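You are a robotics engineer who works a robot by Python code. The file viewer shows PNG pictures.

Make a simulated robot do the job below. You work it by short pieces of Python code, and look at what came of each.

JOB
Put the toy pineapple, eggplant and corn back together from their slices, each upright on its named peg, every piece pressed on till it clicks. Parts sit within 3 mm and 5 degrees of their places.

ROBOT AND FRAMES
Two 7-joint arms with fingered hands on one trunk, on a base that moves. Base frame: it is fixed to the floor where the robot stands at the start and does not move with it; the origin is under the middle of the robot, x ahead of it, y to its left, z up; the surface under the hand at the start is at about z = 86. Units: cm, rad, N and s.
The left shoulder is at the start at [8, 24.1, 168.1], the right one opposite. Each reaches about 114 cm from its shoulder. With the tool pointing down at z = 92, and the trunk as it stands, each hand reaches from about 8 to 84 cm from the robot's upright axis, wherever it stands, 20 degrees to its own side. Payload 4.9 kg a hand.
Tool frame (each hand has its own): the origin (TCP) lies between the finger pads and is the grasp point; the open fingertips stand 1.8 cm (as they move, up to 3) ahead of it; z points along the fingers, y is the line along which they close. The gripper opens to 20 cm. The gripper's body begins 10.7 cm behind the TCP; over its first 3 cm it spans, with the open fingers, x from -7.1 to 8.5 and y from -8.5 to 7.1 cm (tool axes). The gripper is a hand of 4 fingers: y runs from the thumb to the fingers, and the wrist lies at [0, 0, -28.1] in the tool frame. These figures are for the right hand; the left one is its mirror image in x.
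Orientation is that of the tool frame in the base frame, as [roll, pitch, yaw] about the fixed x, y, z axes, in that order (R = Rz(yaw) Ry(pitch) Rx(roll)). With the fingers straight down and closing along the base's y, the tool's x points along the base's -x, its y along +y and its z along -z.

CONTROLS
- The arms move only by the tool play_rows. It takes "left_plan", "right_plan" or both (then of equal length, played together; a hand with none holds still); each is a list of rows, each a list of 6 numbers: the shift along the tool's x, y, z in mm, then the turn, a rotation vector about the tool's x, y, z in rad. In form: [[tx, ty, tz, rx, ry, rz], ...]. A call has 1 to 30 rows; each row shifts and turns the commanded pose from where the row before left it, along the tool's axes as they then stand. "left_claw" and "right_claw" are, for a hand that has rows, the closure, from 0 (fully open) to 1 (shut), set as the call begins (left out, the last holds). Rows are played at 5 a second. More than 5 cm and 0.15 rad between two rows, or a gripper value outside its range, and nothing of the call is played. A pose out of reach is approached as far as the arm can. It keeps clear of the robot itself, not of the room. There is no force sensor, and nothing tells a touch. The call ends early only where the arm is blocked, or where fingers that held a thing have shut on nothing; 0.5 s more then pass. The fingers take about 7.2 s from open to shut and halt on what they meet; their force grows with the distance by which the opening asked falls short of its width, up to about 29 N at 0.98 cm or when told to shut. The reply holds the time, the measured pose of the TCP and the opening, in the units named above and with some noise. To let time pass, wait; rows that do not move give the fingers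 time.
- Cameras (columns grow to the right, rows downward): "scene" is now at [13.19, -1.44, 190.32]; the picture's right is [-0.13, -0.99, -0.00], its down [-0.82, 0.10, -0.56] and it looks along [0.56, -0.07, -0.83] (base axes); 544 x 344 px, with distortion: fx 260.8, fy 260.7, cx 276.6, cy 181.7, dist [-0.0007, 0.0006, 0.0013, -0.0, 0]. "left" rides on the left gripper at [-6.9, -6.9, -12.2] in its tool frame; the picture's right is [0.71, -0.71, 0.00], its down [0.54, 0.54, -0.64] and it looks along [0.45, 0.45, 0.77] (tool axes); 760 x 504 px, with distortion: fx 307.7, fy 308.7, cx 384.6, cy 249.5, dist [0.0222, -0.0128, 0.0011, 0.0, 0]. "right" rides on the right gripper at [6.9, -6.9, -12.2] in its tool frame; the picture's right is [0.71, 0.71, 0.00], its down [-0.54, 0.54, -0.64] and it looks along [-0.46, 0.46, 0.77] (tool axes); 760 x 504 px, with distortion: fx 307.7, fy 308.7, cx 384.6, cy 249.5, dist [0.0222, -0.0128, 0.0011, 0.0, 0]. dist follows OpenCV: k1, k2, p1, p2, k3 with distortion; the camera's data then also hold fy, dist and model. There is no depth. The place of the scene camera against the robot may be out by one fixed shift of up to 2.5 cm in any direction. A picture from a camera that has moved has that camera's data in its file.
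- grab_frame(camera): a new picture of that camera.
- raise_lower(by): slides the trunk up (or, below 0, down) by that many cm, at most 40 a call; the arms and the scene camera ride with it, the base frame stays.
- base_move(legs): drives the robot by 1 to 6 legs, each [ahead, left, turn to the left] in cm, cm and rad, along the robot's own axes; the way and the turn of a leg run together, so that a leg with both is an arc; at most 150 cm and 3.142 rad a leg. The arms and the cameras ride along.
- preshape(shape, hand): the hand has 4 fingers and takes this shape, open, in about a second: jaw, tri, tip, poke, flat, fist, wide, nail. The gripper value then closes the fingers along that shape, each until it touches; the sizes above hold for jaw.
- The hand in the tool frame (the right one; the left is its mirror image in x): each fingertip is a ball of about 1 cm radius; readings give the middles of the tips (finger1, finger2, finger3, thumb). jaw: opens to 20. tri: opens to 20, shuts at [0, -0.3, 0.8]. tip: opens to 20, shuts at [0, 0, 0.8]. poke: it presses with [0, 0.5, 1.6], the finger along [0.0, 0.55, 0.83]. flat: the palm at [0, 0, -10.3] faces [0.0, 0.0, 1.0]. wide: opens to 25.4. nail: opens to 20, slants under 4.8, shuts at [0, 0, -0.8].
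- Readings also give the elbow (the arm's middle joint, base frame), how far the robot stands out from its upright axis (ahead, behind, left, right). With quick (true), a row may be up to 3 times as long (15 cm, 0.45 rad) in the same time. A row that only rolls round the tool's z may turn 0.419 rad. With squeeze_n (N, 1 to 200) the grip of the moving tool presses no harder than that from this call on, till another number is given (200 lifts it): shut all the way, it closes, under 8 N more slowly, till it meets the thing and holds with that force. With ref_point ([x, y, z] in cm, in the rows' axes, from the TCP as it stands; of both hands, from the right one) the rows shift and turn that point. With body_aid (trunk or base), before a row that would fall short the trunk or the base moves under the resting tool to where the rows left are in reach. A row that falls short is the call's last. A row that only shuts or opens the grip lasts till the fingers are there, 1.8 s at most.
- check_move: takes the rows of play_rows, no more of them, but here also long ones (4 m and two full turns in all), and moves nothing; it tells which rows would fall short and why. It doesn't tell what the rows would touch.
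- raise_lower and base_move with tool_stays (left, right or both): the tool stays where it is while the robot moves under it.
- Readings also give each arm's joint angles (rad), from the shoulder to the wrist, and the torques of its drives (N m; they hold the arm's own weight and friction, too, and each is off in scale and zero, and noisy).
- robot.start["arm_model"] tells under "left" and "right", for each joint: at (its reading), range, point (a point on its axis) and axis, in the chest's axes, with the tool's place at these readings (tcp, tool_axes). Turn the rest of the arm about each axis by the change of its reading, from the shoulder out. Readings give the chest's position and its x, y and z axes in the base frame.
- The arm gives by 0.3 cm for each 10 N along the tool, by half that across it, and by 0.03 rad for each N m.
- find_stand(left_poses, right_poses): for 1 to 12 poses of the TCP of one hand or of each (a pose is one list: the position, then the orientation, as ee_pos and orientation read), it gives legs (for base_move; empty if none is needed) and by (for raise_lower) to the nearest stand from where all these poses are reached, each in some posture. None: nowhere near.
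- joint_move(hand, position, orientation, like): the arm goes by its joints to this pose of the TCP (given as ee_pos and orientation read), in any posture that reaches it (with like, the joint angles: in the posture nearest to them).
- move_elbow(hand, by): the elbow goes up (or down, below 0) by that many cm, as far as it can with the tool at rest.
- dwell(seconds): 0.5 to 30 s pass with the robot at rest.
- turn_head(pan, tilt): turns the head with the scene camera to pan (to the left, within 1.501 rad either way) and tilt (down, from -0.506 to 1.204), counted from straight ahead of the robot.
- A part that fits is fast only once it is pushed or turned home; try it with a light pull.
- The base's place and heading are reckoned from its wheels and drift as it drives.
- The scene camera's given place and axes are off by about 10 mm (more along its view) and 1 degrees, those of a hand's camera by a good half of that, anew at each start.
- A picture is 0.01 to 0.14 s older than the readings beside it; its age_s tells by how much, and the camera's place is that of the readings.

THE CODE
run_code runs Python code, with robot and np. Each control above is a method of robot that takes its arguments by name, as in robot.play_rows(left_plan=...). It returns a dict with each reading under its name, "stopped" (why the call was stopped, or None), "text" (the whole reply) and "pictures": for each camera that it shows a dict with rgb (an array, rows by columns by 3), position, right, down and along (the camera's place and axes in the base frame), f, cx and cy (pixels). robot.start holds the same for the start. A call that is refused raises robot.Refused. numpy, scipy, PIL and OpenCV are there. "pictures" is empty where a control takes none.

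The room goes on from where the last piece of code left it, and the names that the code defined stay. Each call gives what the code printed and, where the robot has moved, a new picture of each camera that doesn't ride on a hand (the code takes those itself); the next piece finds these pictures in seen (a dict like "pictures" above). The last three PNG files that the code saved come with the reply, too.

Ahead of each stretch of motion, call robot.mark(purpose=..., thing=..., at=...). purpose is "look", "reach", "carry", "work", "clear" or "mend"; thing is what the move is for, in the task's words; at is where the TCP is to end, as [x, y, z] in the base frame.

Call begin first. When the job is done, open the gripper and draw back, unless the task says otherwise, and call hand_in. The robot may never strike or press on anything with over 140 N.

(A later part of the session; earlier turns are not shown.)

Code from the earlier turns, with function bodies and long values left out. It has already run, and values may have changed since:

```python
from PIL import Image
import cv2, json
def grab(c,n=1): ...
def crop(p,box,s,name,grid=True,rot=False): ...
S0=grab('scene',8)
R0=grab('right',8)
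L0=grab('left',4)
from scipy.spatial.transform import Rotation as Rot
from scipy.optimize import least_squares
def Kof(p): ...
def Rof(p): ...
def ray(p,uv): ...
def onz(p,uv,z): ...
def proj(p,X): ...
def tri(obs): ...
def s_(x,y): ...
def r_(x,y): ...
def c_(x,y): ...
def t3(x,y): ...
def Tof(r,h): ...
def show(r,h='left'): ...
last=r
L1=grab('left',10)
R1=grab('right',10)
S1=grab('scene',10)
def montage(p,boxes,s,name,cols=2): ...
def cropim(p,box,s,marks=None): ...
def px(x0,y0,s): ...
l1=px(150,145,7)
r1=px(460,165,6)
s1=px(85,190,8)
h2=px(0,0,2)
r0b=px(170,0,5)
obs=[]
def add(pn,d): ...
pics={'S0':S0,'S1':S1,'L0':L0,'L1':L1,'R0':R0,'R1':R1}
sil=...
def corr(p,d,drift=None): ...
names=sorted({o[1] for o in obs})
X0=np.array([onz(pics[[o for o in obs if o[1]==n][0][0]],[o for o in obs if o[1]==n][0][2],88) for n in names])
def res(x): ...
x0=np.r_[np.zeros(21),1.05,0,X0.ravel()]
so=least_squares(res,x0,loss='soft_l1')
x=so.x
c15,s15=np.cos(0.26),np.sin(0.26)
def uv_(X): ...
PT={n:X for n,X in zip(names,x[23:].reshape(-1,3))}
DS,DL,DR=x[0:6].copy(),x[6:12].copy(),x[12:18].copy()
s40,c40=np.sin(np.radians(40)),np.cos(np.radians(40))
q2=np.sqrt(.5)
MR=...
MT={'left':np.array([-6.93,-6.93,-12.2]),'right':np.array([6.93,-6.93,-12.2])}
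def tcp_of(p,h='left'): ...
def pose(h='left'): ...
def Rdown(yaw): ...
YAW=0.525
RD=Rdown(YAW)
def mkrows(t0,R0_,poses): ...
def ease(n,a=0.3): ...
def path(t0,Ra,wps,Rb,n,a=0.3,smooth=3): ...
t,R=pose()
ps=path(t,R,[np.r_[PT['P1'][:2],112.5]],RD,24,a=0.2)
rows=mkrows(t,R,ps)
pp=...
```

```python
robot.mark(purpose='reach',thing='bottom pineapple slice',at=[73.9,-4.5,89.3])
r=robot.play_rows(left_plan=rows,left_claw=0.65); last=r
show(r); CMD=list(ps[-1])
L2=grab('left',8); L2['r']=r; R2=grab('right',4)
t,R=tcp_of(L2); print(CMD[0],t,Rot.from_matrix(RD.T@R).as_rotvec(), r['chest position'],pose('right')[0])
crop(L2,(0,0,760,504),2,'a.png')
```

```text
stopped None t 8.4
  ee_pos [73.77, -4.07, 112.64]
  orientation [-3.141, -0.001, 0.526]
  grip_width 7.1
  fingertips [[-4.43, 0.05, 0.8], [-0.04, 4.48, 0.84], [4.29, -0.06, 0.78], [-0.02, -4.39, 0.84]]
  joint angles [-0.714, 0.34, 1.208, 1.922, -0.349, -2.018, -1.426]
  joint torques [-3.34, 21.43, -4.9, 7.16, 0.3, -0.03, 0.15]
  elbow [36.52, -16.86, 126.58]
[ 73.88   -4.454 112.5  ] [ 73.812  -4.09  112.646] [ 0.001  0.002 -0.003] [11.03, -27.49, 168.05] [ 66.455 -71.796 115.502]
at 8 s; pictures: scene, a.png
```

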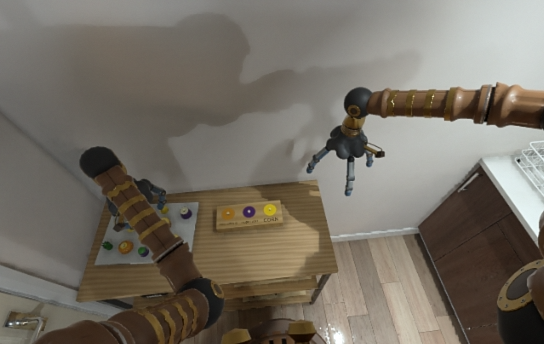

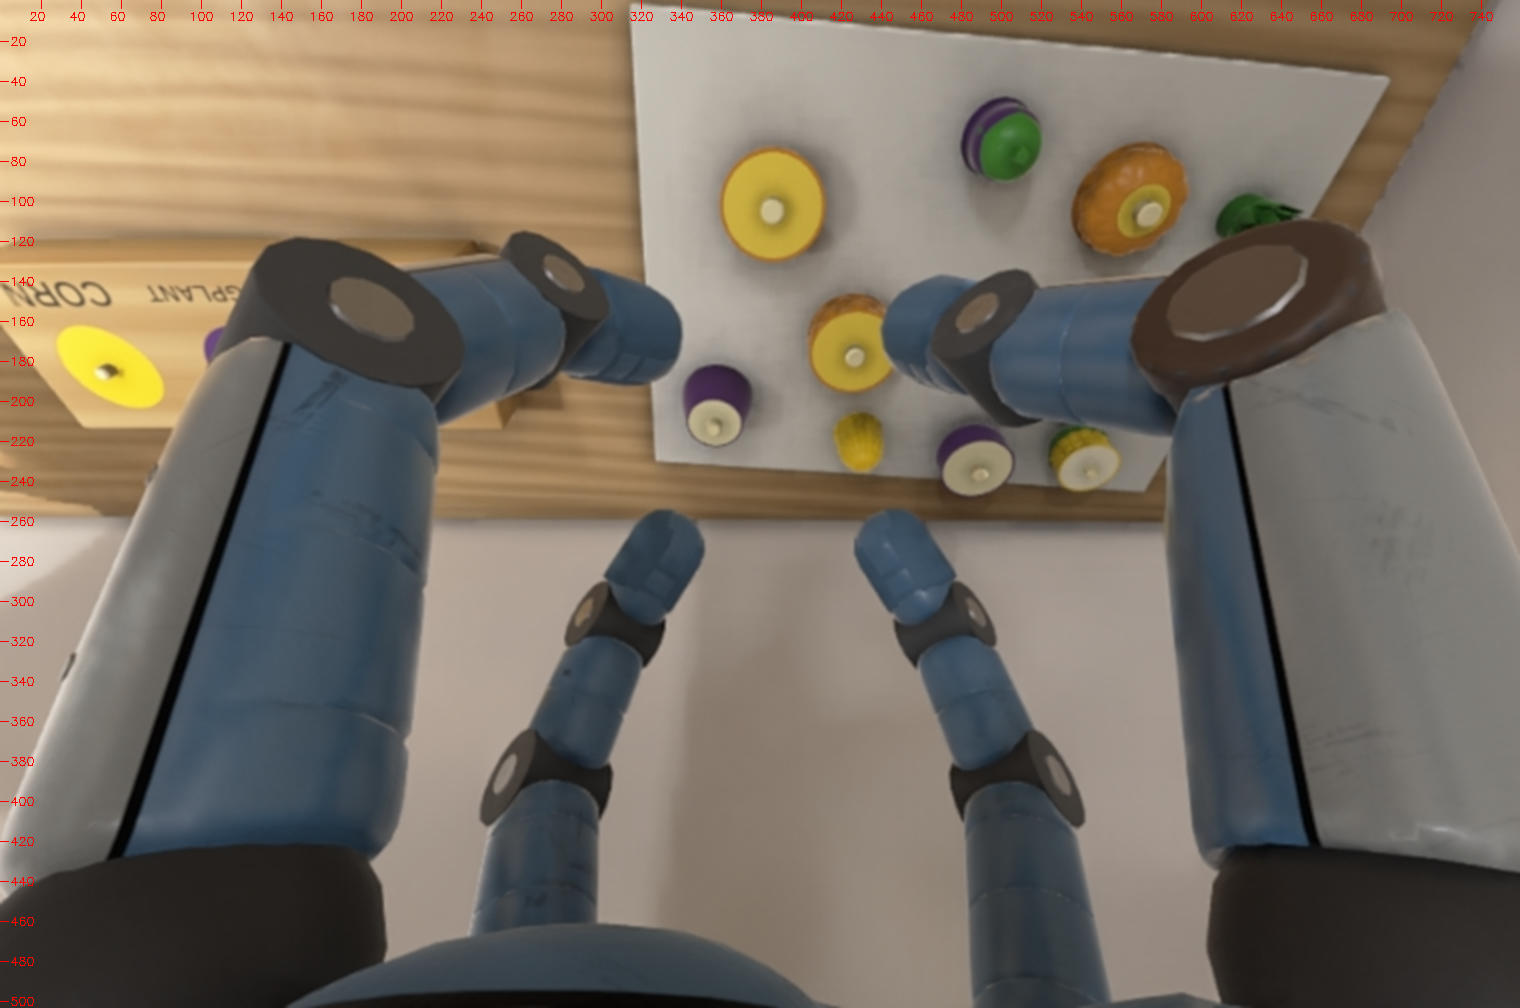

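```python
from scipy.ndimage import map_coordinates, gaussian_filter1d
def circ(C,r,n=72):
    a=np.arange(n)*2*np.pi/n; return np.c_[C[0]+r*np.cos(a),C[1]+r*np.sin(a),np.full(n,C[2])]
def rays(p,uv):
    n=cv2.undistortPoints(np.array(uv,float)[:,None,:],Kof(p),np.array(p['dist'],float))[:,0]
    return np.c_[n,np.ones(len(n))]@Rof(p).T
def onzs(p,uv,z):
    d=rays(p,uv); o=p['position']; return o+d*((z-o[2])/d[:,2])[:,None]
def fitcirc(p,C,r,w=0.45,fixr=False,n=90,thr=6,tol=0.05,chan=None):
    C=np.array(C,float); lab=cv2.cvtColor(p['rgb'].astype(np.float32)/255,cv2.COLOR_RGB2Lab)
    rng=np.random.default_rng(0)
    for it,ww in enumerate((w,min(w,0.2))):
        rr=np.linspace(max(r-ww,0.05),r+ww,41); a=np.arange(n)*2*np.pi/n
        X=np.stack([C[0]+np.outer(np.cos(a),rr),C[1]+np.outer(np.sin(a),rr),np.full((n,41),C[2])],-1)
        uv=proj(p,X.reshape(-1,3))
        v=np.stack([map_coordinates(lab[...,k],[uv[:,1],uv[:,0]],order=3,mode='nearest') for k in range(3)],-1).reshape(n,41,3)
        g=gaussian_filter1d(v,0.035/(rr[1]-rr[0]),axis=1,order=1)/(rr[1]-rr[0])*0.1
        g=np.linalg.norm(g,axis=2) if chan is None else g@np.array(chan,float)
        j=g[:,2:-2].argmax(1)+2; i=np.arange(n)
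        den=g[i,j-1]-2*g[i,j]+g[i,j+1]; ok=(g[i,j]>thr*0.3)&(den<0)&(j>2)&(j<38)
        rj=rr[j]+np.clip(0.5*(g[i,j-1]-g[i,j+1])/np.where(den==0,-1,den),-1,1)*(rr[1]-rr[0])
        Q=np.c_[C[0]+rj*np.cos(a),C[1]+rj*np.sin(a)][ok]
        best=None
        for _ in range(400):
            s=Q[rng.choice(len(Q),3,replace=False)]
            try: c=np.linalg.solve(np.c_[2*s,np.ones(3)],(s**2).sum(1))
            except: continue
            r_=np.sqrt(max(c[2]+c[0]**2+c[1]**2,0))
            if abs(r_-r)>(0.1 if fixr else ww): continue
            e=np.abs(np.linalg.norm(Q-c[:2],axis=1)-r_); sc=np.maximum(0,1-(e/tol)**2).sum()
            if best is None or sc>best[0]: best=(sc,e<tol,c[:2],r_)
        Q=Q[best[1]]
        f=(lambda z:np.linalg.norm(Q-z[:2],axis=1)-(r if fixr else z[2]))
        z=least_squares(f,np.r_[best[2],best[3]]); C[:2]=z.x[:2]; r=r if fixr else z.x[2]
    return C,r,proj(p,np.c_[Q,np.full(len(Q),C[2])]),np.std(z.fun)
RAD={'P1':2.45,'P2':2.45,'E2':1.6,'E1':2.2,'C1':1.8,'C2':1.6,'P3':1.2,'dP':2.5,'dE':2.5,'dC':2.5}
for k in 'PEC': PT['d'+k]=PT['p'+k]-[0,0,0.55]
EO=[]
pics.update(L2=L2,R2=R2)
def meas(pn,ks,D=None,store=True,**kw):
    p=corr(pics[pn],D if D is not None else {'L':DL,'R':DR}[pn[0]]); mk=pics[pn].setdefault('marks',[]); out={}
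    for k in ks:
        try: C,r_,uv,sd=fitcirc(p,PT[k],RAD[k],**kw)
        except Exception as e: print(pn,k,'fail',e); continue
        print(pn,k,C,round(r_,3),len(uv),round(sd,3)); mk.append((uv,(255,0,0))); out[k]=C
        if store: EO.append((pn,k,uv))
    return out
meas('L1',['P1','P2','E2','E1','C2','dP','dE']); meas('L2',['P1','P2','E2','E1','C1','P3','dC']); meas('R1',['dP','dE','dC']);meas('R2',['dP','dE','dC'])
cropim(L1,(150,0,530,330),4).save('a.png'); cropim(L2,(330,40,660,260),5).save('b.png')
pt=dict(L2); pt['position']=MT['left']; pt['right'],pt['down'],pt['along']=MR['left'].T; ptc=corr(pt,DL)
for nm,uv,ax in [('mid near',h2(372,309),1),('dist near',h2(562,273),1),('mid far',h2(505,773),0),('dist far',h2(584,613),0)]:
    o,d=ray(ptc,uv); print(nm,o+d*(-1.15-o[ax])/d[ax])
```

```text
L1 P1 [73.836 -4.301 89.168] 2.74 68 0.019
L1 P2 [83.222 -1.55  89.222] 2.715 61 0.024
L1 E2 [ 85.32  -11.366  90.217] 1.726 90 0.011
L1 E1 [93.723  5.113 89.934] 2.342 71 0.021
L1 C2 [87.751 11.833 90.12 ] 1.743 51 0.021
L1 dP [ 76.801 -28.728  90.324] 2.781 90 0.01
L1 dE [ 74.434 -37.401  90.29 ] 2.776 59 0.007
L2 P1 [74.204 -4.272 89.168] 2.804 83 0.011
L2 P2 [83.66  -1.518 89.222] 2.659 63 0.021
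L2 E2 [ 85.654 -11.253  90.217] 1.726 87 0.013
L2 E1 [94.247  5.258 89.934] 2.381 90 0.021
L2 C1 [96.006 12.649 90.072] 1.9 71 0.021
L2 P3 [79.524 14.785 89.278] 1.319 90 0.011
L2 dC [ 72.337 -45.568  90.315] 2.764 89 0.019
R1 dP [ 76.702 -28.874  90.324] 2.753 78 0.023
R1 dE [ 74.366 -37.504  90.29 ] 2.698 89 0.025
R1 dC [ 72.022 -46.172  90.315] 2.8 90 0.011
R2 dP [ 76.605 -29.401  90.324] 2.723 81 0.024
R2 dE [ 74.31  -37.913  90.29 ] 2.685 82 0.022
R2 dC [ 71.993 -46.484  90.315] 2.772 90 0.017
mid near [-7.559 -1.15  -5.292]
dist near [-6.253 -1.15  -1.652]
mid far [-1.15   7.429 -5.231]
dist far [-1.15   5.84  -1.695]
at 8 s; pictures: a.png, b.png
```

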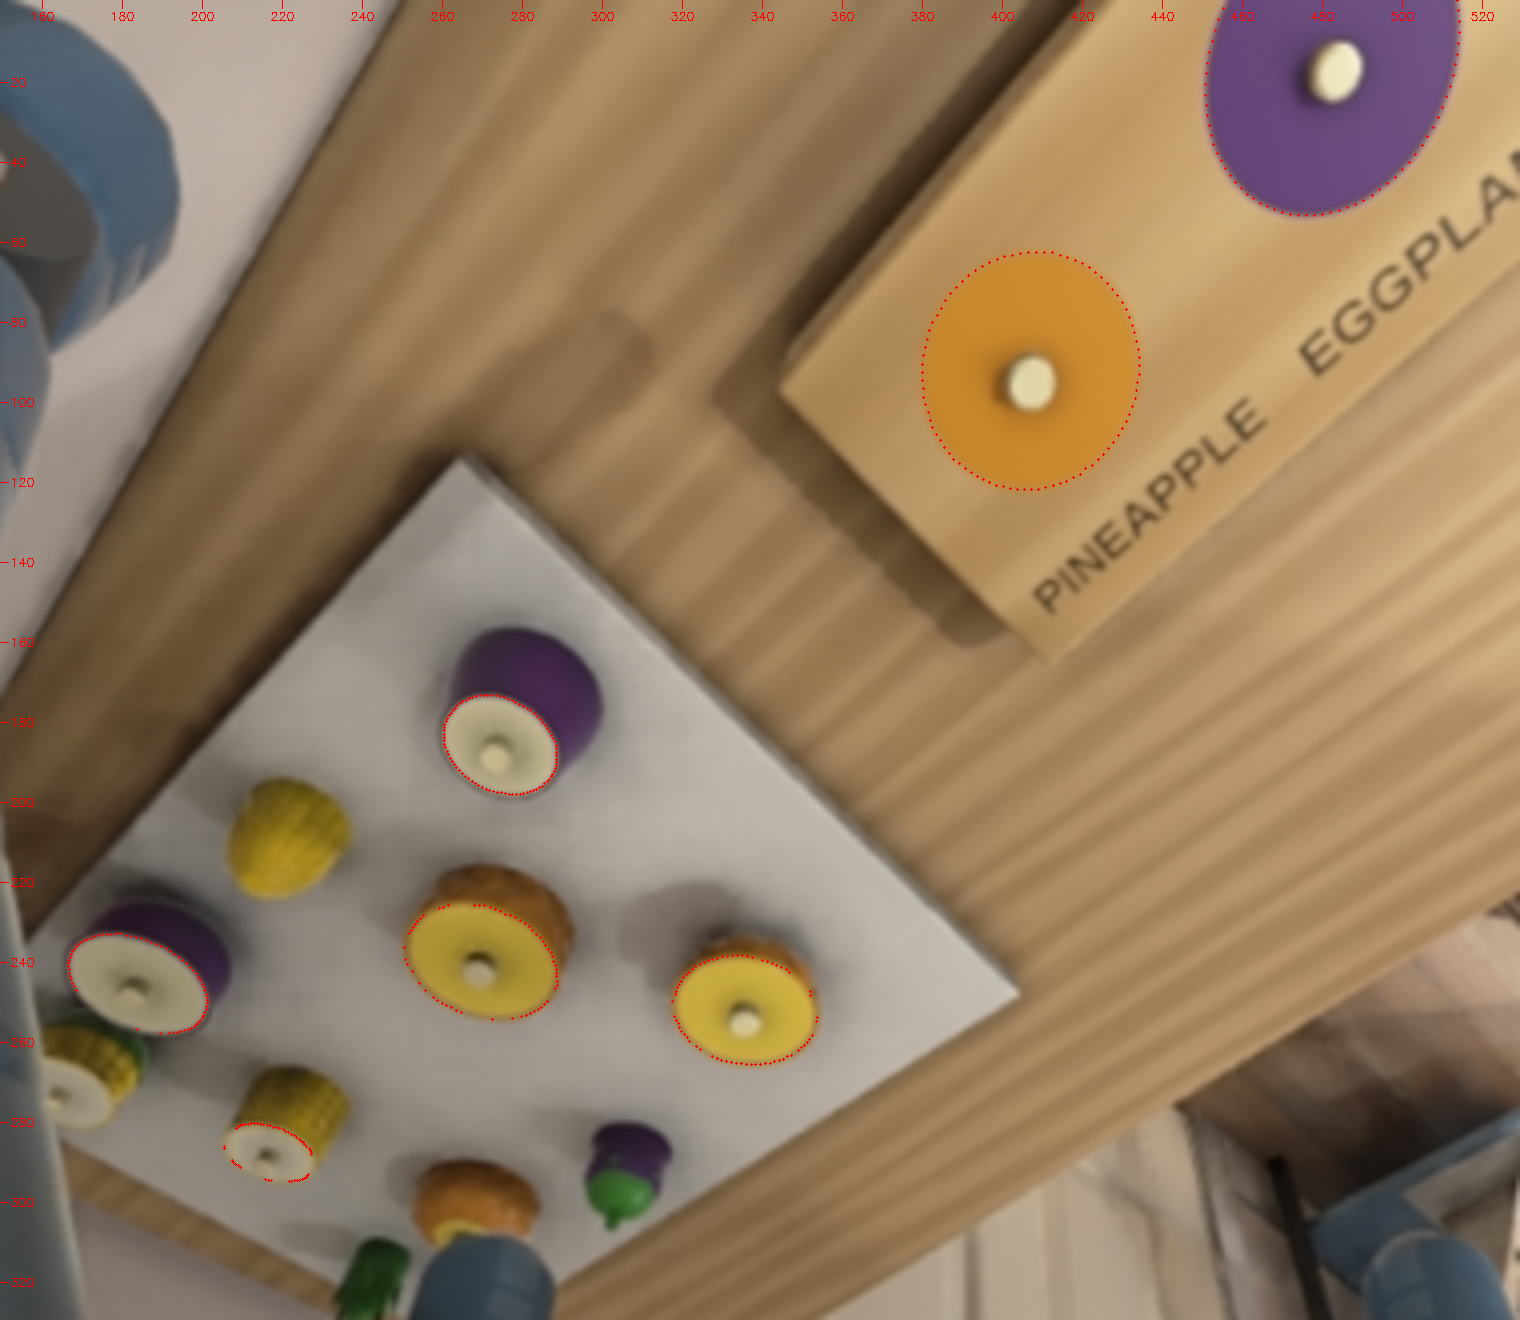

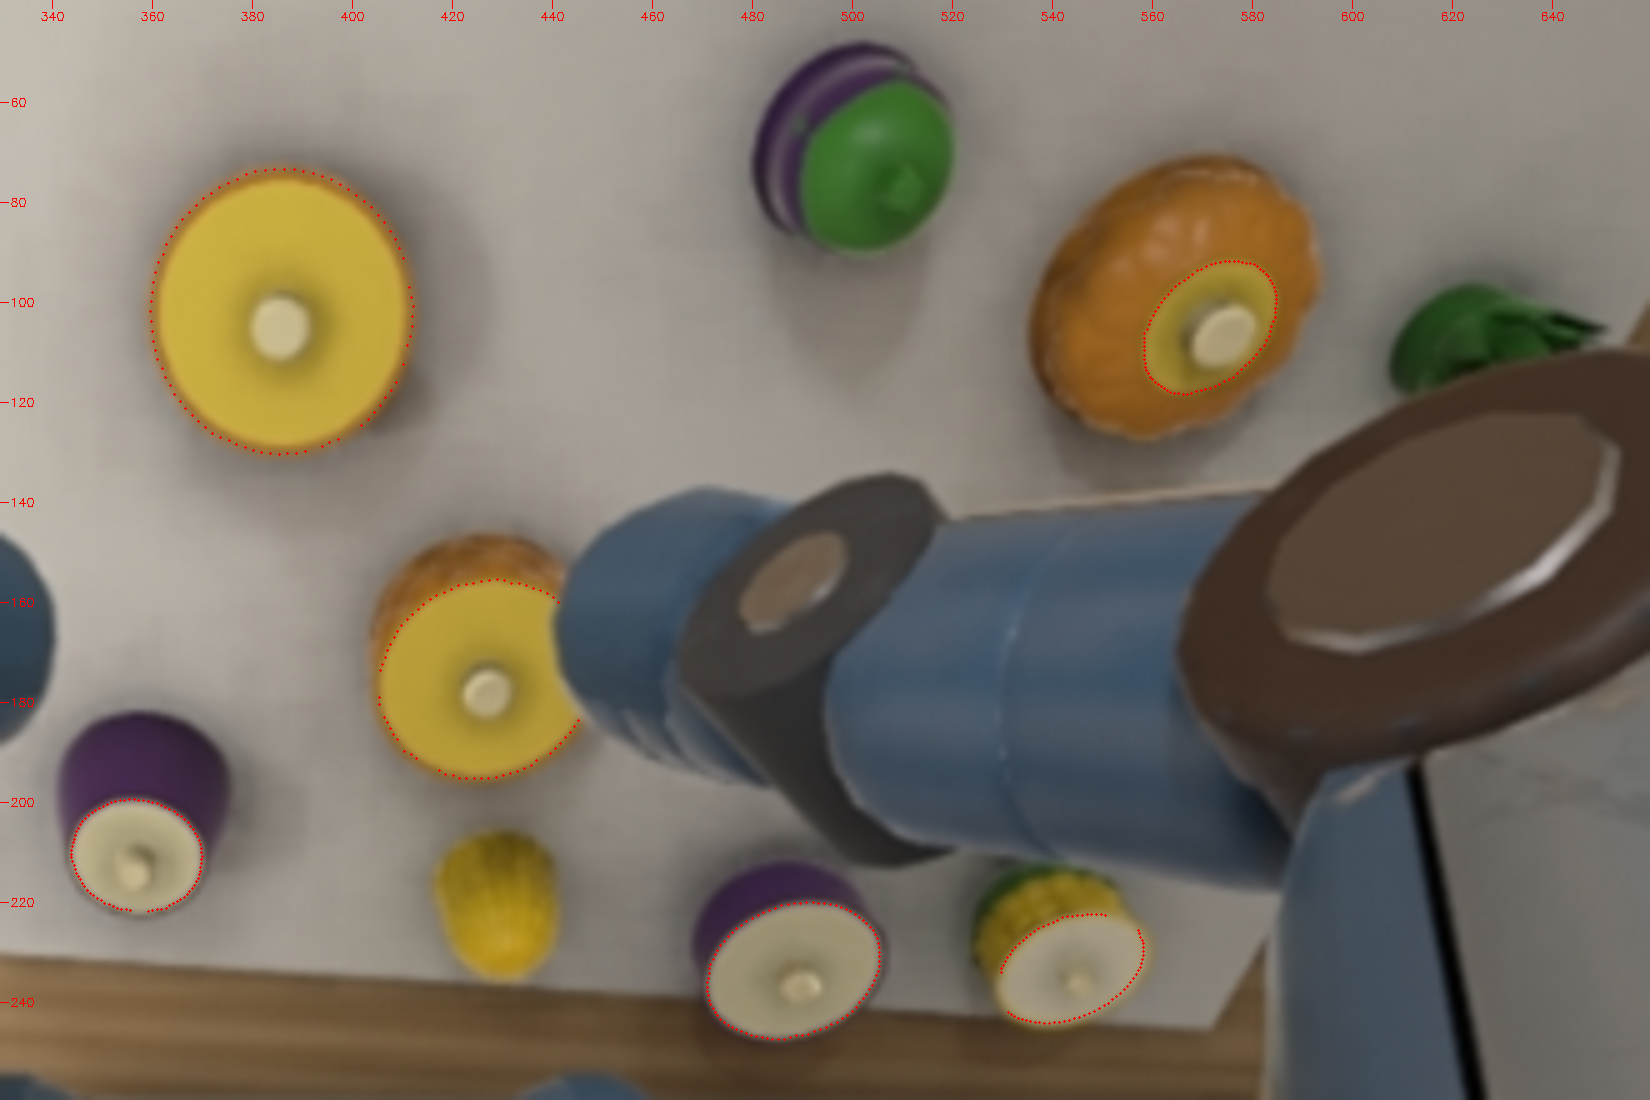

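```python
np.set_printoptions(precision=4,suppress=True)
print('R given dpos',R2['position']-R1['position'],'drot(base)',Rot.from_matrix(Rof(R2)@Rof(R1).T).as_rotvec())
for k in ['dP','dE','dC']:
    a=[cv2.fitEllipse(e[2].astype(np.float32))[0] for e in EO if e[1]==k and e[0][0]=='R']
    print(k,np.array(a[1])-a[0],'pred',proj(R2,PT[k])-proj(R1,PT[k]))
S2=grab('scene',10)
print('S given dpos',S2['position']-S1['position'],'drot(base)',Rot.from_matrix(Rof(S2)@Rof(S1).T).as_rotvec())
def shift(pa,pb,box):
    g=lambda p:cv2.cvtColor(p['rgb'],cv2.COLOR_RGB2GRAY)[box[1]:box[3],box[0]:box[2]].astype(np.float32)
    return cv2.findTransformECC(g(pa),g(pb),np.eye(2,3,dtype=np.float32),cv2.MOTION_TRANSLATION)[1][:,2]
print(shift(S1,S2,(218,195,300,240)),proj(S2,PT['dE'])-proj(S1,PT['dE']))
print(last['text'])
```

```text
R given dpos [0.05 0.26 0.  ] drot(base) [-0.0059 -0.0002  0.0002]
dP [-0.7626 -0.4633] pred [[0.7895 0.9372]]
dE [-0.8692 -0.5573] pred [[0.6191 0.6596]]
dC [-0.9166 -0.6458] pred [[0.4403 0.3613]]
S given dpos [-0.09  0.37  0.02] drot(base) [-0.0018 -0.0005  0.0006]
[ 0.1338 -0.0036] [[ 0.4796 -0.1944]]
clock: 8.4
left_ee_pos: [73.77, -4.07, 112.64]
left_orientation: [-3.141, -0.001, 0.526]
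left_grip_width: 7.1
left_shape: jaw
left_fingertips: [[-4.43, 0.05, 0.8], [-0.04, 4.48, 0.84], [4.29, -0.06, 0.78], [-0.02, -4.39, 0.84]]
left_joint angles: [-0.714, 0.34, 1.208, 1.922, -0.349, -2.018, -1.426]
left_joint torques: [-3.34, 21.43, -4.9, 7.16, 0.3, -0.03, 0.15]
left_elbow: [36.52, -16.86, 126.58]
right_ee_pos: [66.41, -71.76, 115.4]
right_orientation: [3.14, -0.001, 2.892]
right_grip_width: 20.0
right_shape: jaw
right_fingertips: [[10.94, 0.07, 0.79], [0.0, 10.94, 0.87], [-10.87, 0.0, 0.77], [-0.01, -10.98, 0.81]]
right_joint angles: [0.913, 1.419, -1.981, 1.738, 1.339, -1.197, -0.67]
right_joint torques: [0.75, 28.64, 13.8, 3.47, -0.15, -0.01, -0.21]
right_elbow: [32.99, -91.31, 159.55]
left joints allow a turn about the tool's z of: [1.571, -5.236]
trunk travel left (down, up): [-69.9, 14.1]
robot x, y, heading: [10.44, -27.59, -0.25]
stands out: [77.3, 30.0, 45.7, 65.1]
chest position: [11.03, -27.49, 168.05]
chest axes: [[0.9691, -0.2464, -0.0042], [0.2464, 0.9692, 0.001], [0.0038, -0.002, 1.0]]
head pan, tilt: [-0.126, 0.97]
at 8 s; pictures: none, as the robot has not moved
```

```python
CH={'P':(-1,1,0),'E':(-1,0,0),'C':(0,0,1),'d':None}
RAD.update(P1=2.63,P2=2.63,E1=2.36,E2=1.73,C1=1.85,C2=1.7,P3=1.32,dP=2.77,dE=2.77,dC=2.77)
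EO=[]
for pn,ks in (('L1',['P1','P2','E2','E1','C2','dP','dE']),('L2',['P1','P2','E2','E1','C1','P3','dC'])):
    pics[pn]['marks']=[]
    for k in ks: meas(pn,[k],chan=CH[k[0]],w=0.7)
L1['r']={'left_ee_pos':[78.16,-27.09,113.3],'left_orientation':[3.138,-0.004,2.892]}
PO=[(o[0],o[1],o[2]) for o in obs if o[0]=='L1' and o[1] in('m1','m2')]+[('L2','m2',np.array(h2(630,4))),('L2','m1',np.array(h2(656,460))),('L2','m3',np.array(h2(1145,491))),('L2','m4',np.array(h2(1390,77)))]
def nrm(p,uv):
    n=cv2.undistortPoints(np.array(uv,float).reshape(-1,1,2),Kof(p),np.array(p['dist'],float))[:,0]; return np.c_[n,np.ones(len(n))]
def prior(p):
    t1,Ra=tcp_of(p); t2,Rb=Tof(p['r'],'left')
    return (t1+t2)/2,Ra@Rot.from_rotvec(Rot.from_matrix(Ra.T@Rb).as_rotvec()/2).as_matrix()
def mount(D): return MT['left']+MR['left']@D[:3],MR['left']@Rot.from_rotvec(D[3:]).as_matrix()
SIL=[(np.array(tip,float),nrm(L1,[f(*q) for q in pts])) for tip,f,pts in sil['L']]
SIL+=[(np.array(tip,float),nrm(L1,[h2(*q) for q in pts])) for tip,pts in [((-4.43,0,.8),[(672,305),(683,335),(672,370)]),((0,-4.43,.8),[(893,298),(882,330),(892,362)]),((0,4.43,.8),[(640,518),(666,509),(694,520),(705,548)]),((4.43,0,.8),[(920,517),(893,508),(865,519),(854,545)])]]
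TO=[]   # (picture, thing, xy in tool frame, sigma): thing's axis from the fingertip readings
POSE={}
def BA(use=None,verbose=True):
    global DL
    eo=[(pn,k,nrm(pics[pn],uv[np.linspace(0,len(uv)-1,min(len(uv),24)).astype(int)])) for pn,k,uv in EO if pn[0]=='L' and (use is None or pn in use)]
    po=[(pn,k,nrm(pics[pn],uv)[0]) for pn,k,uv in PO if use is None or pn in use]
    pns=sorted({e[0] for e in eo+po}); cs=sorted({e[1] for e in eo}); ps_=sorted({e[1] for e in po})
    pr={pn:prior(pics[pn]) for pn in pns}
    def unpack(x):
        mt,mR=mount(x[:6]); i=8; T={};Cm={}
        for pn in pns:
            t=pr[pn][0]+x[i:i+3]; R=cv2.Rodrigues(x[i+3:i+6])[0]@pr[pn][1]; T[pn]=(t,R); Cm[pn]=(t+R@mt,R@mR); i+=6
        C={k:x[i+4*j:i+4*j+4] for j,k in enumerate(cs)}; i+=4*len(cs)
        Q={k:x[i+3*j:i+3*j+3] for j,k in enumerate(ps_)}
        return mt,mR,T,Cm,C,Q
    def res(x,rep=False):
        mt,mR,T,Cm,C,Q=unpack(x); out=[x[:3]/0.6,x[3:6]/0.01,[(x[6]-1.05)/0.1,x[7]/0.1]]
        out.append((x[8:8+6*len(pns)].reshape(-1,6)/[.07,.07,.07,.0015,.0015,.0015]).ravel())
        for tip,n in SIL:
            d=n@mR.T; d/=np.linalg.norm(d,axis=1)[:,None]; out.append((np.linalg.norm(np.cross(tip+[0,0,x[7]]-mt,d),axis=1)-x[6])/0.08)
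        for pn,k,n in eo:
            o,R=Cm[pn]; d=n@R.T; c=C[k]; X=o+d*((c[2]-o[2])/d[:,2])[:,None]
            e=(np.linalg.norm(X[:,:2]-c[:2],axis=1)-c[3])*308/np.linalg.norm(c[:3]-o); m=e.mean()
            out+=[(e-m)/0.4,[m/0.2]]
            if rep and (abs(m)>0.3 or e.std()>0.35): print('  res',pn,k,round(m,2),round(e.std(),2))
        for pn,k,n in po:
            o,R=Cm[pn]; c=(Q[k]-o)@R; e=(c[:2]/c[2]-n[:2])*308; out.append(e/0.6)
            if rep and np.abs(e).max()>1: print('  res',pn,k,e)
        for pn,k,xy,sg in TO:
            if pn in T and k in C: out.append((((C[k][:3]-T[pn][0])@T[pn][1])[:2]-xy)/sg)
        for grp,dic,sg in((('m1','m2','m3','m4'),Q,0.02),(('dP','dE','dC'),C,0.01)):
            z=np.array([dic[k][2] for k in grp if k in dic])
            if len(z): out.append((z-z.mean())/sg)
        z=np.array([C[k][3] for k in('dP','dE','dC') if k in C]); out.append((z-z.mean())/0.01)
        if all(k in C for k in('dP','dE','dC')): out.append((C['dP'][:2]+C['dC'][:2]-2*C['dE'][:2])/0.02)
        out.append([(C[k][2]-PT[k][2])/1.0 for k in cs])
        return np.concatenate(out)
    x0=np.r_[DL,1.07,0,np.zeros(6*len(pns)),np.ravel([np.r_[PT[k],RAD[k]] for k in cs]),np.ravel([PT[k] for k in ps_])]
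    so=least_squares(res,x0,loss='soft_l1',x_scale='jac',max_nfev=30); x=so.x; res(x,verbose)
    mt,mR,T,Cm,C,Q=unpack(x); DL=x[:6].copy(); POSE.update(T)
    for k in cs: PT[k]=C[k][:3].copy(); RAD[k]=C[k][3]
    for k in ps_: PT[k]=Q[k].copy()
    if verbose:
        sd=np.sqrt(np.diag(np.linalg.inv(so.jac.T@so.jac)))
        print('cost',so.cost,len(so.fun),'DL',DL,'sd',sd[:6],x[6:8])
        for j,pn in enumerate(pns): print(' ',pn,T[pn][0],x[8+6*j:14+6*j])
        for k in cs+ps_: print(' ',k,PT[k],round(RAD.get(k,0),3))
np.set_printoptions(precision=3,suppress=True,linewidth=200)
BA()
```

```text
L1 P1 [73.8643 -4.3902 89.1679] 2.604 79 0.024
L1 P2 [83.2266 -1.6843 89.2218] 2.594 84 0.02
L1 E2 [ 85.3208 -11.3648  90.2174] 1.725 90 0.011
L1 E1 [93.7236  5.1162 89.934 ] 2.342 70 0.02
L1 C2 [87.6135 11.5546 90.1198] 1.403 42 0.02
L1 dP [ 76.8013 -28.728   90.324 ] 2.781 90 0.01
L1 dE [ 74.4336 -37.4009  90.29  ] 2.776 59 0.007
L2 P1 [74.2121 -4.2681 89.1679] 2.62 90 0.009
L2 P2 [83.6116 -1.5086 89.2218] 2.616 71 0.015
L2 E2 [ 85.6552 -11.2529  90.2174] 1.725 87 0.012
L2 E1 [94.2498  5.258  89.934 ] 2.381 90 0.02
L2 C1 [95.9829 12.656  90.0722] 1.8 63 0.024
L2 P3 [79.523  14.7841 89.2783] 1.318 90 0.011
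L2 dC [ 72.335  -45.5684  90.3155] 2.764 89 0.018
cost 18.034786517667122 438 DL [-0.121  0.326  0.882  0.001 -0.008 -0.001] sd [0.039 0.092 0.102 0.003 0.002 0.002] [ 1.027 -0.011]
  L1 [ 78.21  -27.131 113.19 ] [ 0.003  0.004 -0.033  0.     0.    -0.   ]
  L2 [ 73.788  -4.084 112.68 ] [-0.003 -0.004  0.037 -0.001  0.     0.   ]
  C1 [95.59  12.437 90.072] 1.786
  C2 [87.739 11.594 90.12 ] 1.406
  E1 [93.833  5.087 90.004] 2.352
  E2 [ 85.434 -11.351  90.185] 1.725
  P1 [73.996 -4.383 89.127] 2.611
  P2 [83.36  -1.633 89.179] 2.603
  P3 [79.248 14.579 89.278] 1.307
  dC [ 72.18  -46.094  90.129] 2.789
  dE [ 74.537 -37.397  90.129] 2.787
  dP [ 76.896 -28.698  90.129] 2.789
  m1 [ 89.635 -17.753  86.54 ] 0
  m2 [64.141 -8.835 86.541] 0
  m3 [102.237  18.318  86.54 ] 0
  m4 [76.696 27.213 86.54 ] 0
at 8 s; pictures: none, as the robot has not moved
```

```python
EO=[e for e in EO if e[1]!='C2']; PT['C2']=np.array([87.85,11.8,90.1]); RAD['C2']=1.68
LOG=[]; NP=[2]
def snap(r,n=4,right=False):
    NP[0]+=1; pn='L%d'%NP[0]; pics[pn]=grab('left',n); pics[pn]['r']=r
    if right: pics['R%d'%NP[0]]=grab('right',n); pics['R%d'%NP[0]]['r']=r
    t,R=prior(pics[pn]); LOG.append((pn,CMD[0].copy(),t,Rot.from_matrix(R@CMD[1].T).as_rotvec()))
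    print(pn,'cmd',CMD[0],'meas',t,'diff',t-CMD[0],'rot',LOG[-1][3].round(4),'stop',r['stopped'],'t',r['clock'])
    print('   grip',r['left_grip_width'],r['left_fingertips'],'\n   q',r['left_joint angles'],'tq',r['left_joint torques'],'elbow',r['left_elbow'])
    return pn
def go(wps,n,claw=None,R=None,hold=0,a=0.35,right=False,**kw):
    global last
    R=CMD[1] if R is None else R
    ps=path(CMD[0],CMD[1],[np.array(w,float) for w in wps],R,n,a) if len(wps) else []
    rows=mkrows(CMD[0],CMD[1],ps)+[[0.]*6]*hold
    if claw is not None: kw['left_claw']=float(claw)
    r=robot.play_rows(left_plan=rows,**kw); last=r
    if ps: CMD[:]=ps[-1]
    if r['stopped']: print(r['text'])
    return snap(r,right=right)
pn=go([[74.05,-4.65,93.5]],8)
meas(pn,['P1'],chan=CH['P'],w=0.6)
cropim(pics[pn],(0,0,760,504),2).save('a.png')
```

```text
L3 cmd [74.05 -4.65 93.5 ] meas [73.728 -4.419 93.598] diff [-0.322  0.231  0.098] rot [-0.     0.001  0.002] stop None t 10.5
   grip 7.1 [[-4.43, 0.05, 0.8], [-0.04, 4.48, 0.84], [4.29, -0.06, 0.78], [-0.02, -4.39, 0.84]] 
   q [-0.805, 0.223, 1.302, 1.539, -0.211, -1.595, -1.29] tq [-3.48, 16.49, -3.11, 7.92, 0.32, 0.05, 0.26] elbow [33.06, -13.55, 124.49]
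L3 P1 [74.111 -4.491 89.127] 2.626 90 0.006
at 10 s; pictures: scene, a.png
```

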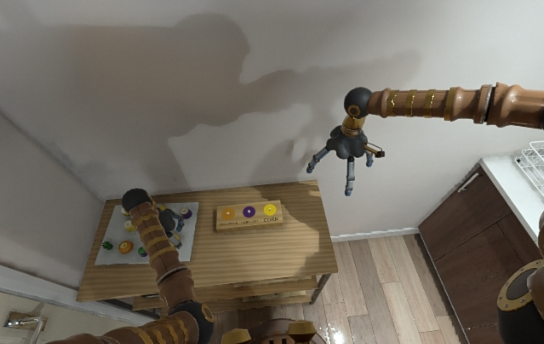

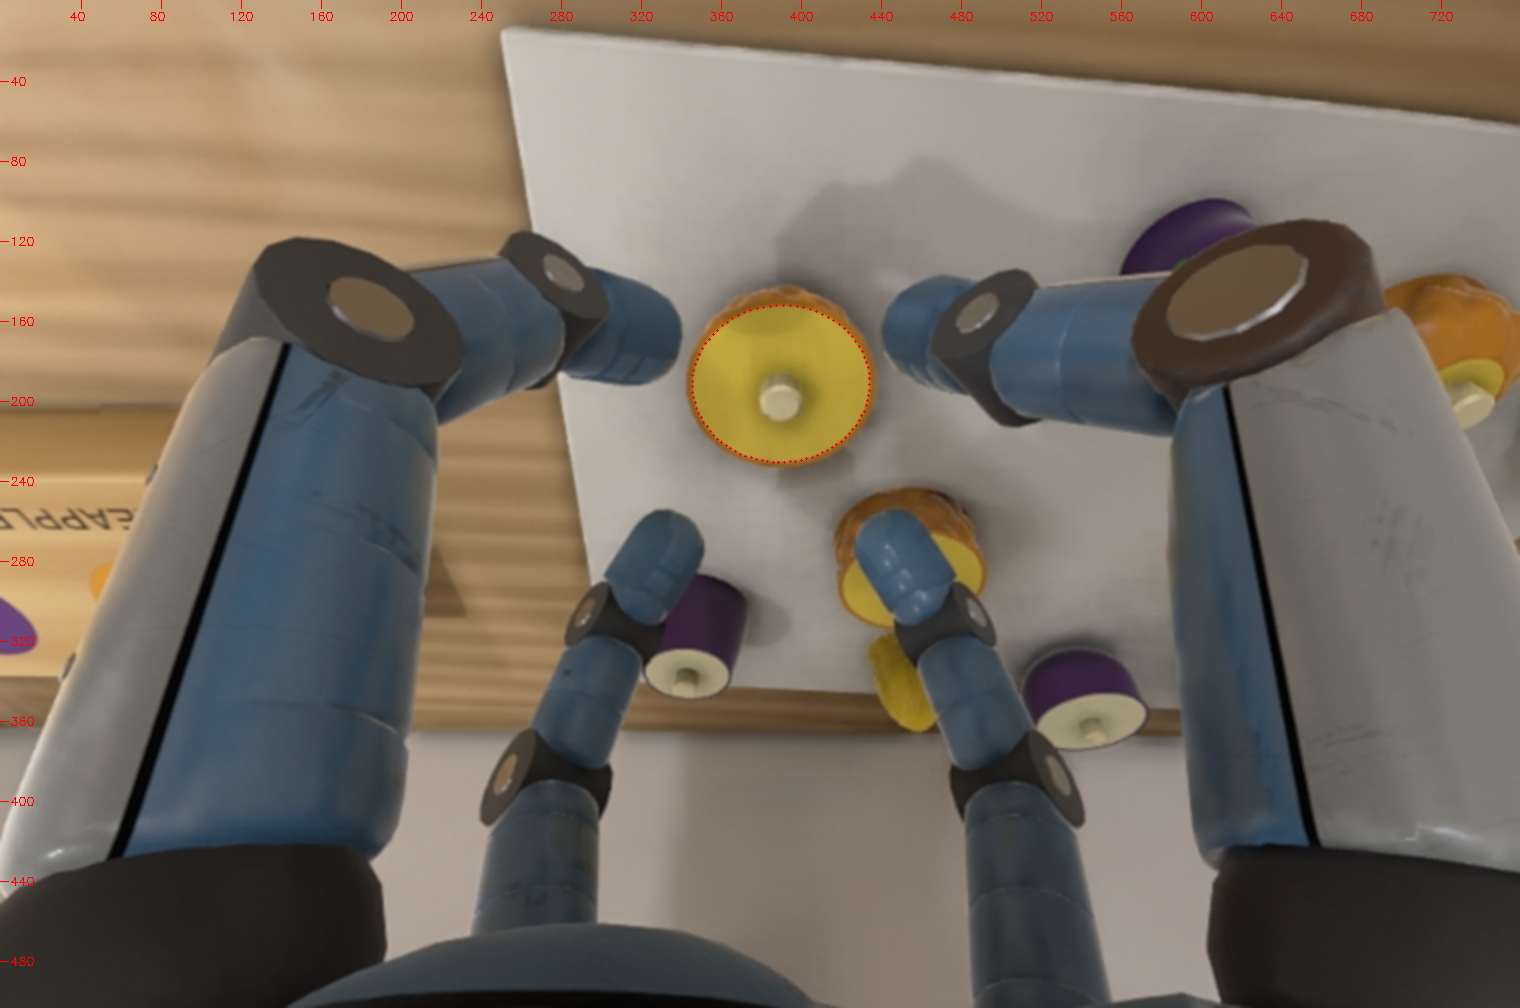

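```python
def cam(pn,T=None):
    p=dict(pics[pn]); t,R=T if T is not None else POSE.get(pn) or prior(p); mt,mR=mount(DL)
    p['position']=t+R@mt; p['right'],p['down'],p['along']=(R@mR).T; return p
def meas(pn,ks,store=True,**kw):
    p=cam(pn); mk=pics[pn].setdefault('marks',[]); out={}
    for k in ks:
        kk=dict(chan=CH.get(k[0])); kk.update(kw)
        try: C,r_,uv,sd=fitcirc(p,PT[k],RAD[k],**kk)
        except Exception as e: print(pn,k,'fail',e); continue
        print(pn,k,C,'d',C-PT[k],round(r_,3),len(uv),round(sd,3)); mk.append((uv,(255,0,0))); out[k]=C
        if store: EO.append((pn,k,uv))
    return out
meas(pn,['E2','E1','P2']); PO.append((pn,'m2',np.array(h2(502,33))))
BA()
t,R=POSE[pn]; print('P1 in tool',(PT['P1']-t)@R)
cropim(pics[pn],(320,130,460,250),9).save('a.png')
```

```text
L3 E2 [ 85.507 -11.465  90.185] d [ 0.073 -0.114  0.   ] 1.735 90 0.015
L3 E1 [93.805  5.029 90.004] d [-0.028 -0.058  0.   ] 2.325 74 0.021
L3 P2 [83.435 -1.696 89.179] d [ 0.075 -0.063  0.   ] 2.616 53 0.014
cost 28.171403514411516 520 DL [-0.123  0.269  0.892 -0.001 -0.008 -0.   ] sd [0.038 0.081 0.1   0.002 0.002 0.002] [1.032 0.001]
  L1 [ 78.22  -27.133 113.183] [ 0.013  0.002 -0.039 -0.     0.    -0.001]
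  L2 [ 73.786  -4.105 112.676] [-0.005 -0.025  0.033 -0.002  0.001  0.001]
  L3 [73.72  -4.397 93.599] [-0.008  0.023  0.001  0.    -0.001  0.   ]
  C1 [95.62  12.388 90.072] 1.787
  E1 [93.825  5.048 90.041] 2.339
  E2 [ 85.414 -11.395  90.277] 1.728
  P1 [74.004 -4.422 89.232] 2.614
  P2 [83.349 -1.68  89.273] 2.604
  P3 [79.267 14.511 89.278] 1.306
  dC [ 72.198 -46.006  90.262] 2.778
  dE [ 74.546 -37.35   90.263] 2.776
  dP [ 76.897 -28.693  90.262] 2.777
  m1 [ 89.598 -17.777  86.648] 0
  m2 [64.233 -8.841 86.649] 0
  m3 [102.172  18.211  86.648] 0
  m4 [76.682 27.029 86.648] 0
P1 in tool [0.235 0.165 4.367]
at 10 s; pictures: a.png
```

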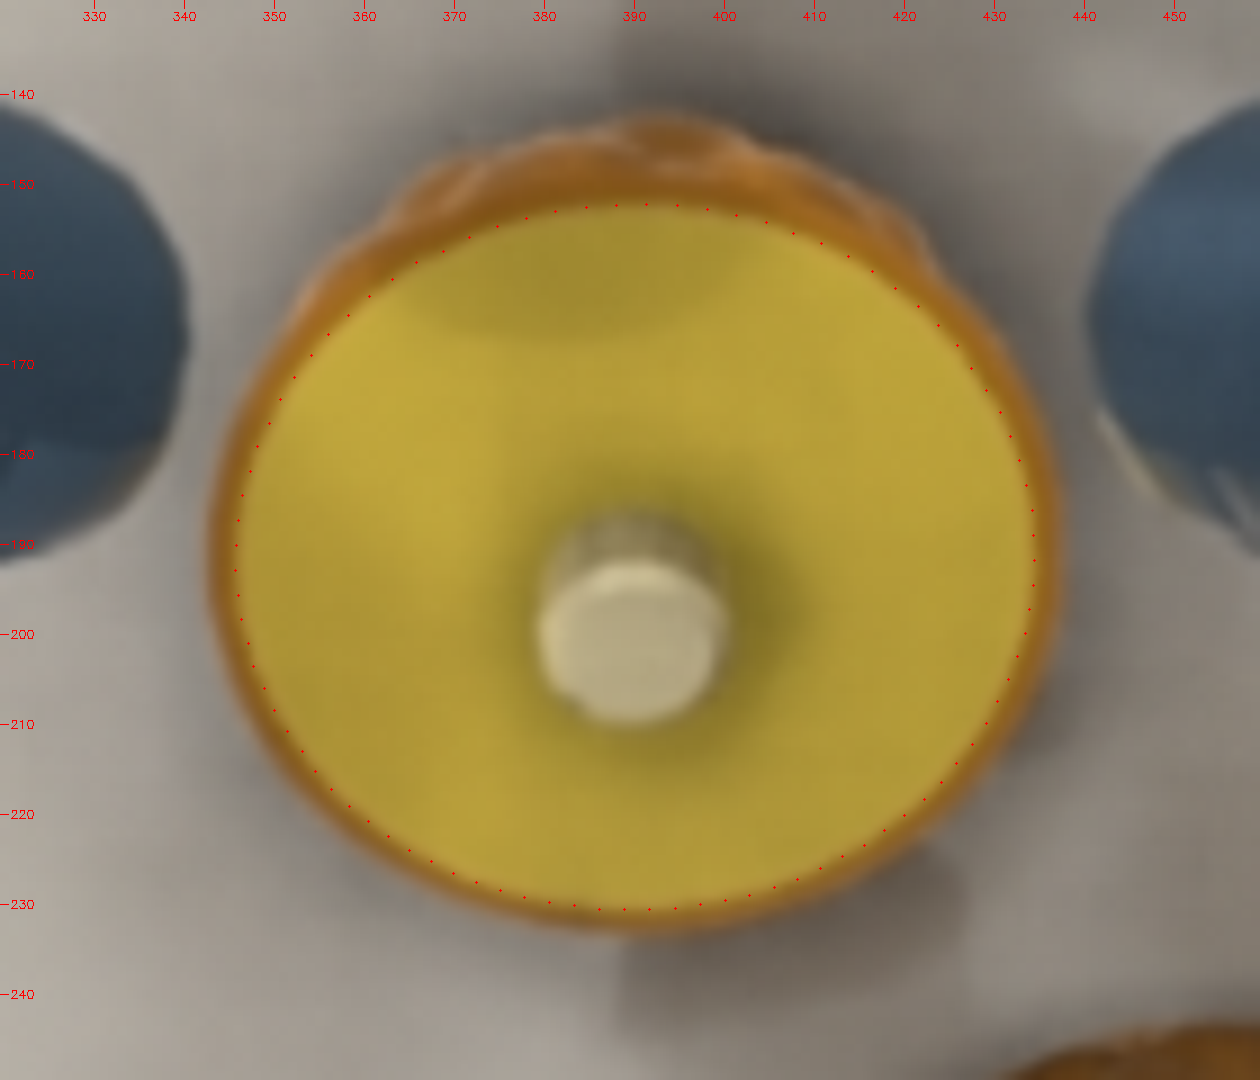

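```python
def intool(pn,k,w=0.5,guess=None,store=False):
    # centre of the cut face in the tool frame, depth from its known radius
    p=cam(pn); t,R=POSE.get(pn) or prior(pics[pn])
    C0=PT[k] if guess is None else t+R@np.array(guess,float)
    C,r_,uv,sd=fitcirc(p,C0,RAD[k],w=w,chan=CH.get(k[0]))
    pics[pn].setdefault('marks',[]).append((uv,(255,0,0)))
    if store: EO.append((pn,k,uv))
    Cs=p['position']+(C-p['position'])*RAD[k]/r_
    d=rays(p,uv)@R; o=(p['position']-t)@R
    def f(z):
        n=np.array([z[3],z[4],1.]); X=o+d*(((z[:3]-o)@n)/(d@n))[:,None]; return np.linalg.norm(X-z[:3],axis=1)-RAD[k]
    z=least_squares(f,np.r_[(Cs-t)@R,0,0]).x
    print(pn,k,'tool',(Cs-t)@R,'world',Cs,'n',len(uv),'sd',round(sd,3),'| free',z[:3],'tilt deg',np.degrees(z[3:]).round(1))
    return (Cs-t)@R,Cs
t,R=POSE[pn]
tgt=CMD[0]+np.r_[PT['P1'][:2],PT['P1'][2]+0.2]-t
pa=go([tgt],5)
c,_=intool(pa,'P1',store=True)
if np.hypot(*c[:2])<0.25 and abs(c[2]-0.2)<0.25:
    pn=go([],0,claw=1.0,hold=1)
    intool(pn,'P1')
montage(None,[(pics[pa],(270,120,510,330)),(pics[pn],(270,120,510,330))],3,'a.png')
```

```text
L4 cmd [74.334 -4.675 89.333] meas [74.012 -4.45  89.511] diff [-0.322  0.225  0.178] rot [-0.001  0.     0.002] stop None t 11.9
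   grip 7.1 [[-4.43, 0.05, 0.8], [-0.04, 4.48, 0.84], [4.29, -0.06, 0.78], [-0.02, -4.39, 0.84]] 
   q [-0.759, 0.25, 1.3, 1.422, -0.237, -1.489, -1.309] tq [-3.17, 18.22, -3.38, 8.16, 0.34, 0.05, 0.19] elbow [33.88, -14.05, 125.01]
L4 P1 tool [ 0.022 -0.093  0.245] world [73.984 -4.359 89.266] n 90 sd 0.005 | free [ 0.02  -0.098  0.237] tilt deg [-0.1 -0.1]
L5 cmd [74.334 -4.675 89.333] meas [74.023 -4.44  89.512] diff [-0.311  0.236  0.179] rot [-0.001  0.     0.002] stop None t 13.6
   grip 4.82 [[-3.26, 0.08, 0.66], [0.13, 3.44, 0.75], [3.32, 0.02, 0.65], [0.04, -3.09, 0.76]] 
   q [-0.759, 0.25, 1.3, 1.422, -0.237, -1.489, -1.309] tq [-3.17, 18.13, -3.64, 7.72, 0.25, -0.06, 0.07] elbow [33.88, -14.05, 125.01]
L5 P1 tool [0.06  0.226 0.09 ] world [74.189 -4.605 89.422] n 90 sd 0.006 | free [0.065 0.228 0.099] tilt deg [0.  0.1]
at 14 s; pictures: scene, a.png
```

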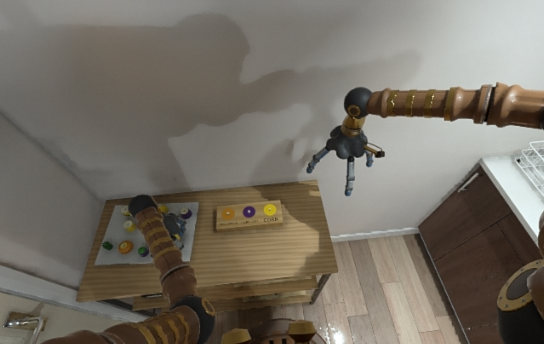

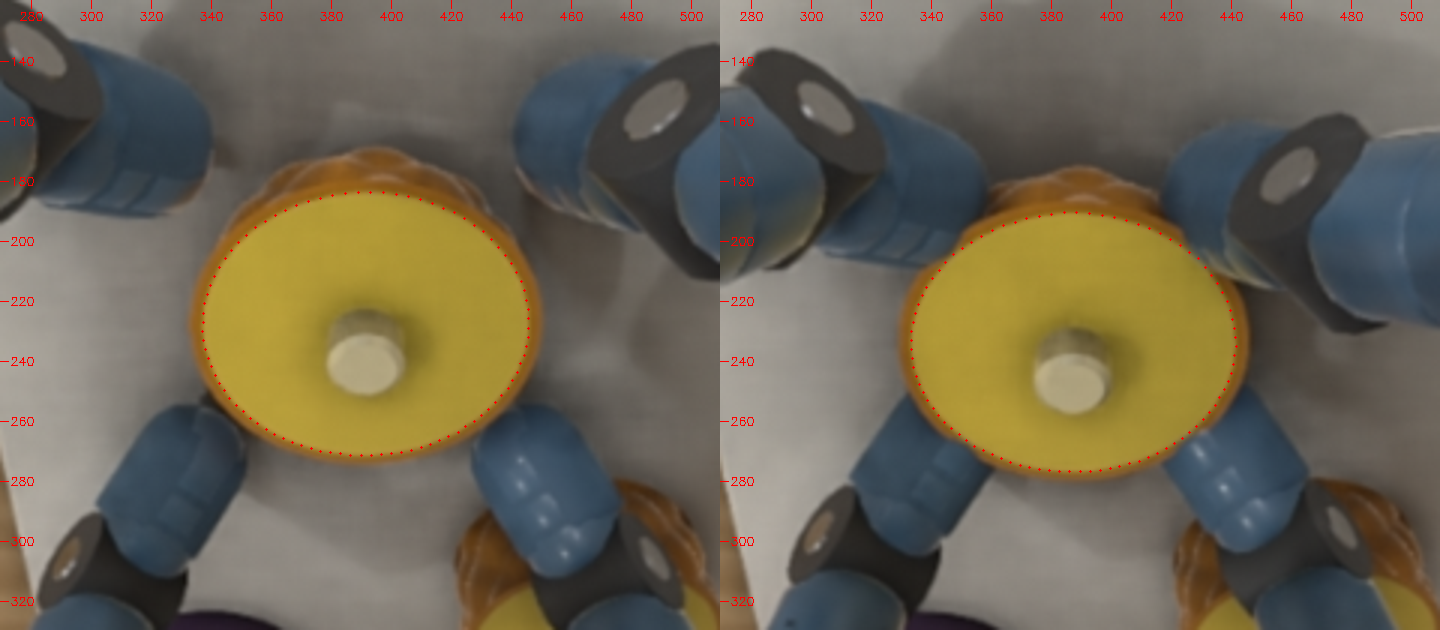

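```python
TO.append(('Lx','P1',np.zeros(2),1))
held=np.array([0.06,0.226,0.09]); OFF=np.array([-0.3,0.15,0.15])
dest=np.r_[PT['dP'][:2]-(RD@held)[:2],97.0]
robot.mark(purpose='carry',thing='bottom pineapple slice to the pineapple peg',at=[76.7,-28.5,93.0])
pn=go([CMD[0]+[0,0,9],dest-OFF+[0,0,2],dest-OFF],14,right=True)
held,_=intool(pn,'P1',guess=held)
intool(pn,'dP',w=0.6)
cropim(pics[pn],(0,0,760,504),2).save('a.png'); cropim(pics['R'+pn[1:]],(460,190,660,390),5).save('b.png')
```

```text
L6 cmd [ 77.032 -28.678  96.85 ] meas [ 76.813 -28.454  96.917] diff [-0.219  0.224  0.067] rot [ 0.    -0.     0.002] stop None t 16.9
   grip 4.87 [[-3.26, -0.03, 0.76], [0.04, 3.38, 0.67], [3.21, 0.09, 0.75], [-0.01, -3.08, 0.88]] 
   q [-0.951, 0.443, 1.168, 1.401, -0.403, -1.581, -0.977] tq [-2.95, 31.1, -6.69, 8.13, 0.26, 0.02, 0.13] elbow [34.93, -23.74, 128.62]
L6 P1 tool [0.006 0.189 0.033] world [ 76.913 -28.614  96.884] n 90 sd 0.01 | free [0.028 0.211 0.081] tilt deg [0.4 0.4]
L6 dP tool [-0.126  0.183  6.649] world [ 76.797 -28.674  90.268] n 40 sd 0.008 | free [-0.108  0.192  6.701] tilt deg [ 0.9 -0.5]
at 17 s; pictures: scene, a.png, b.png
```

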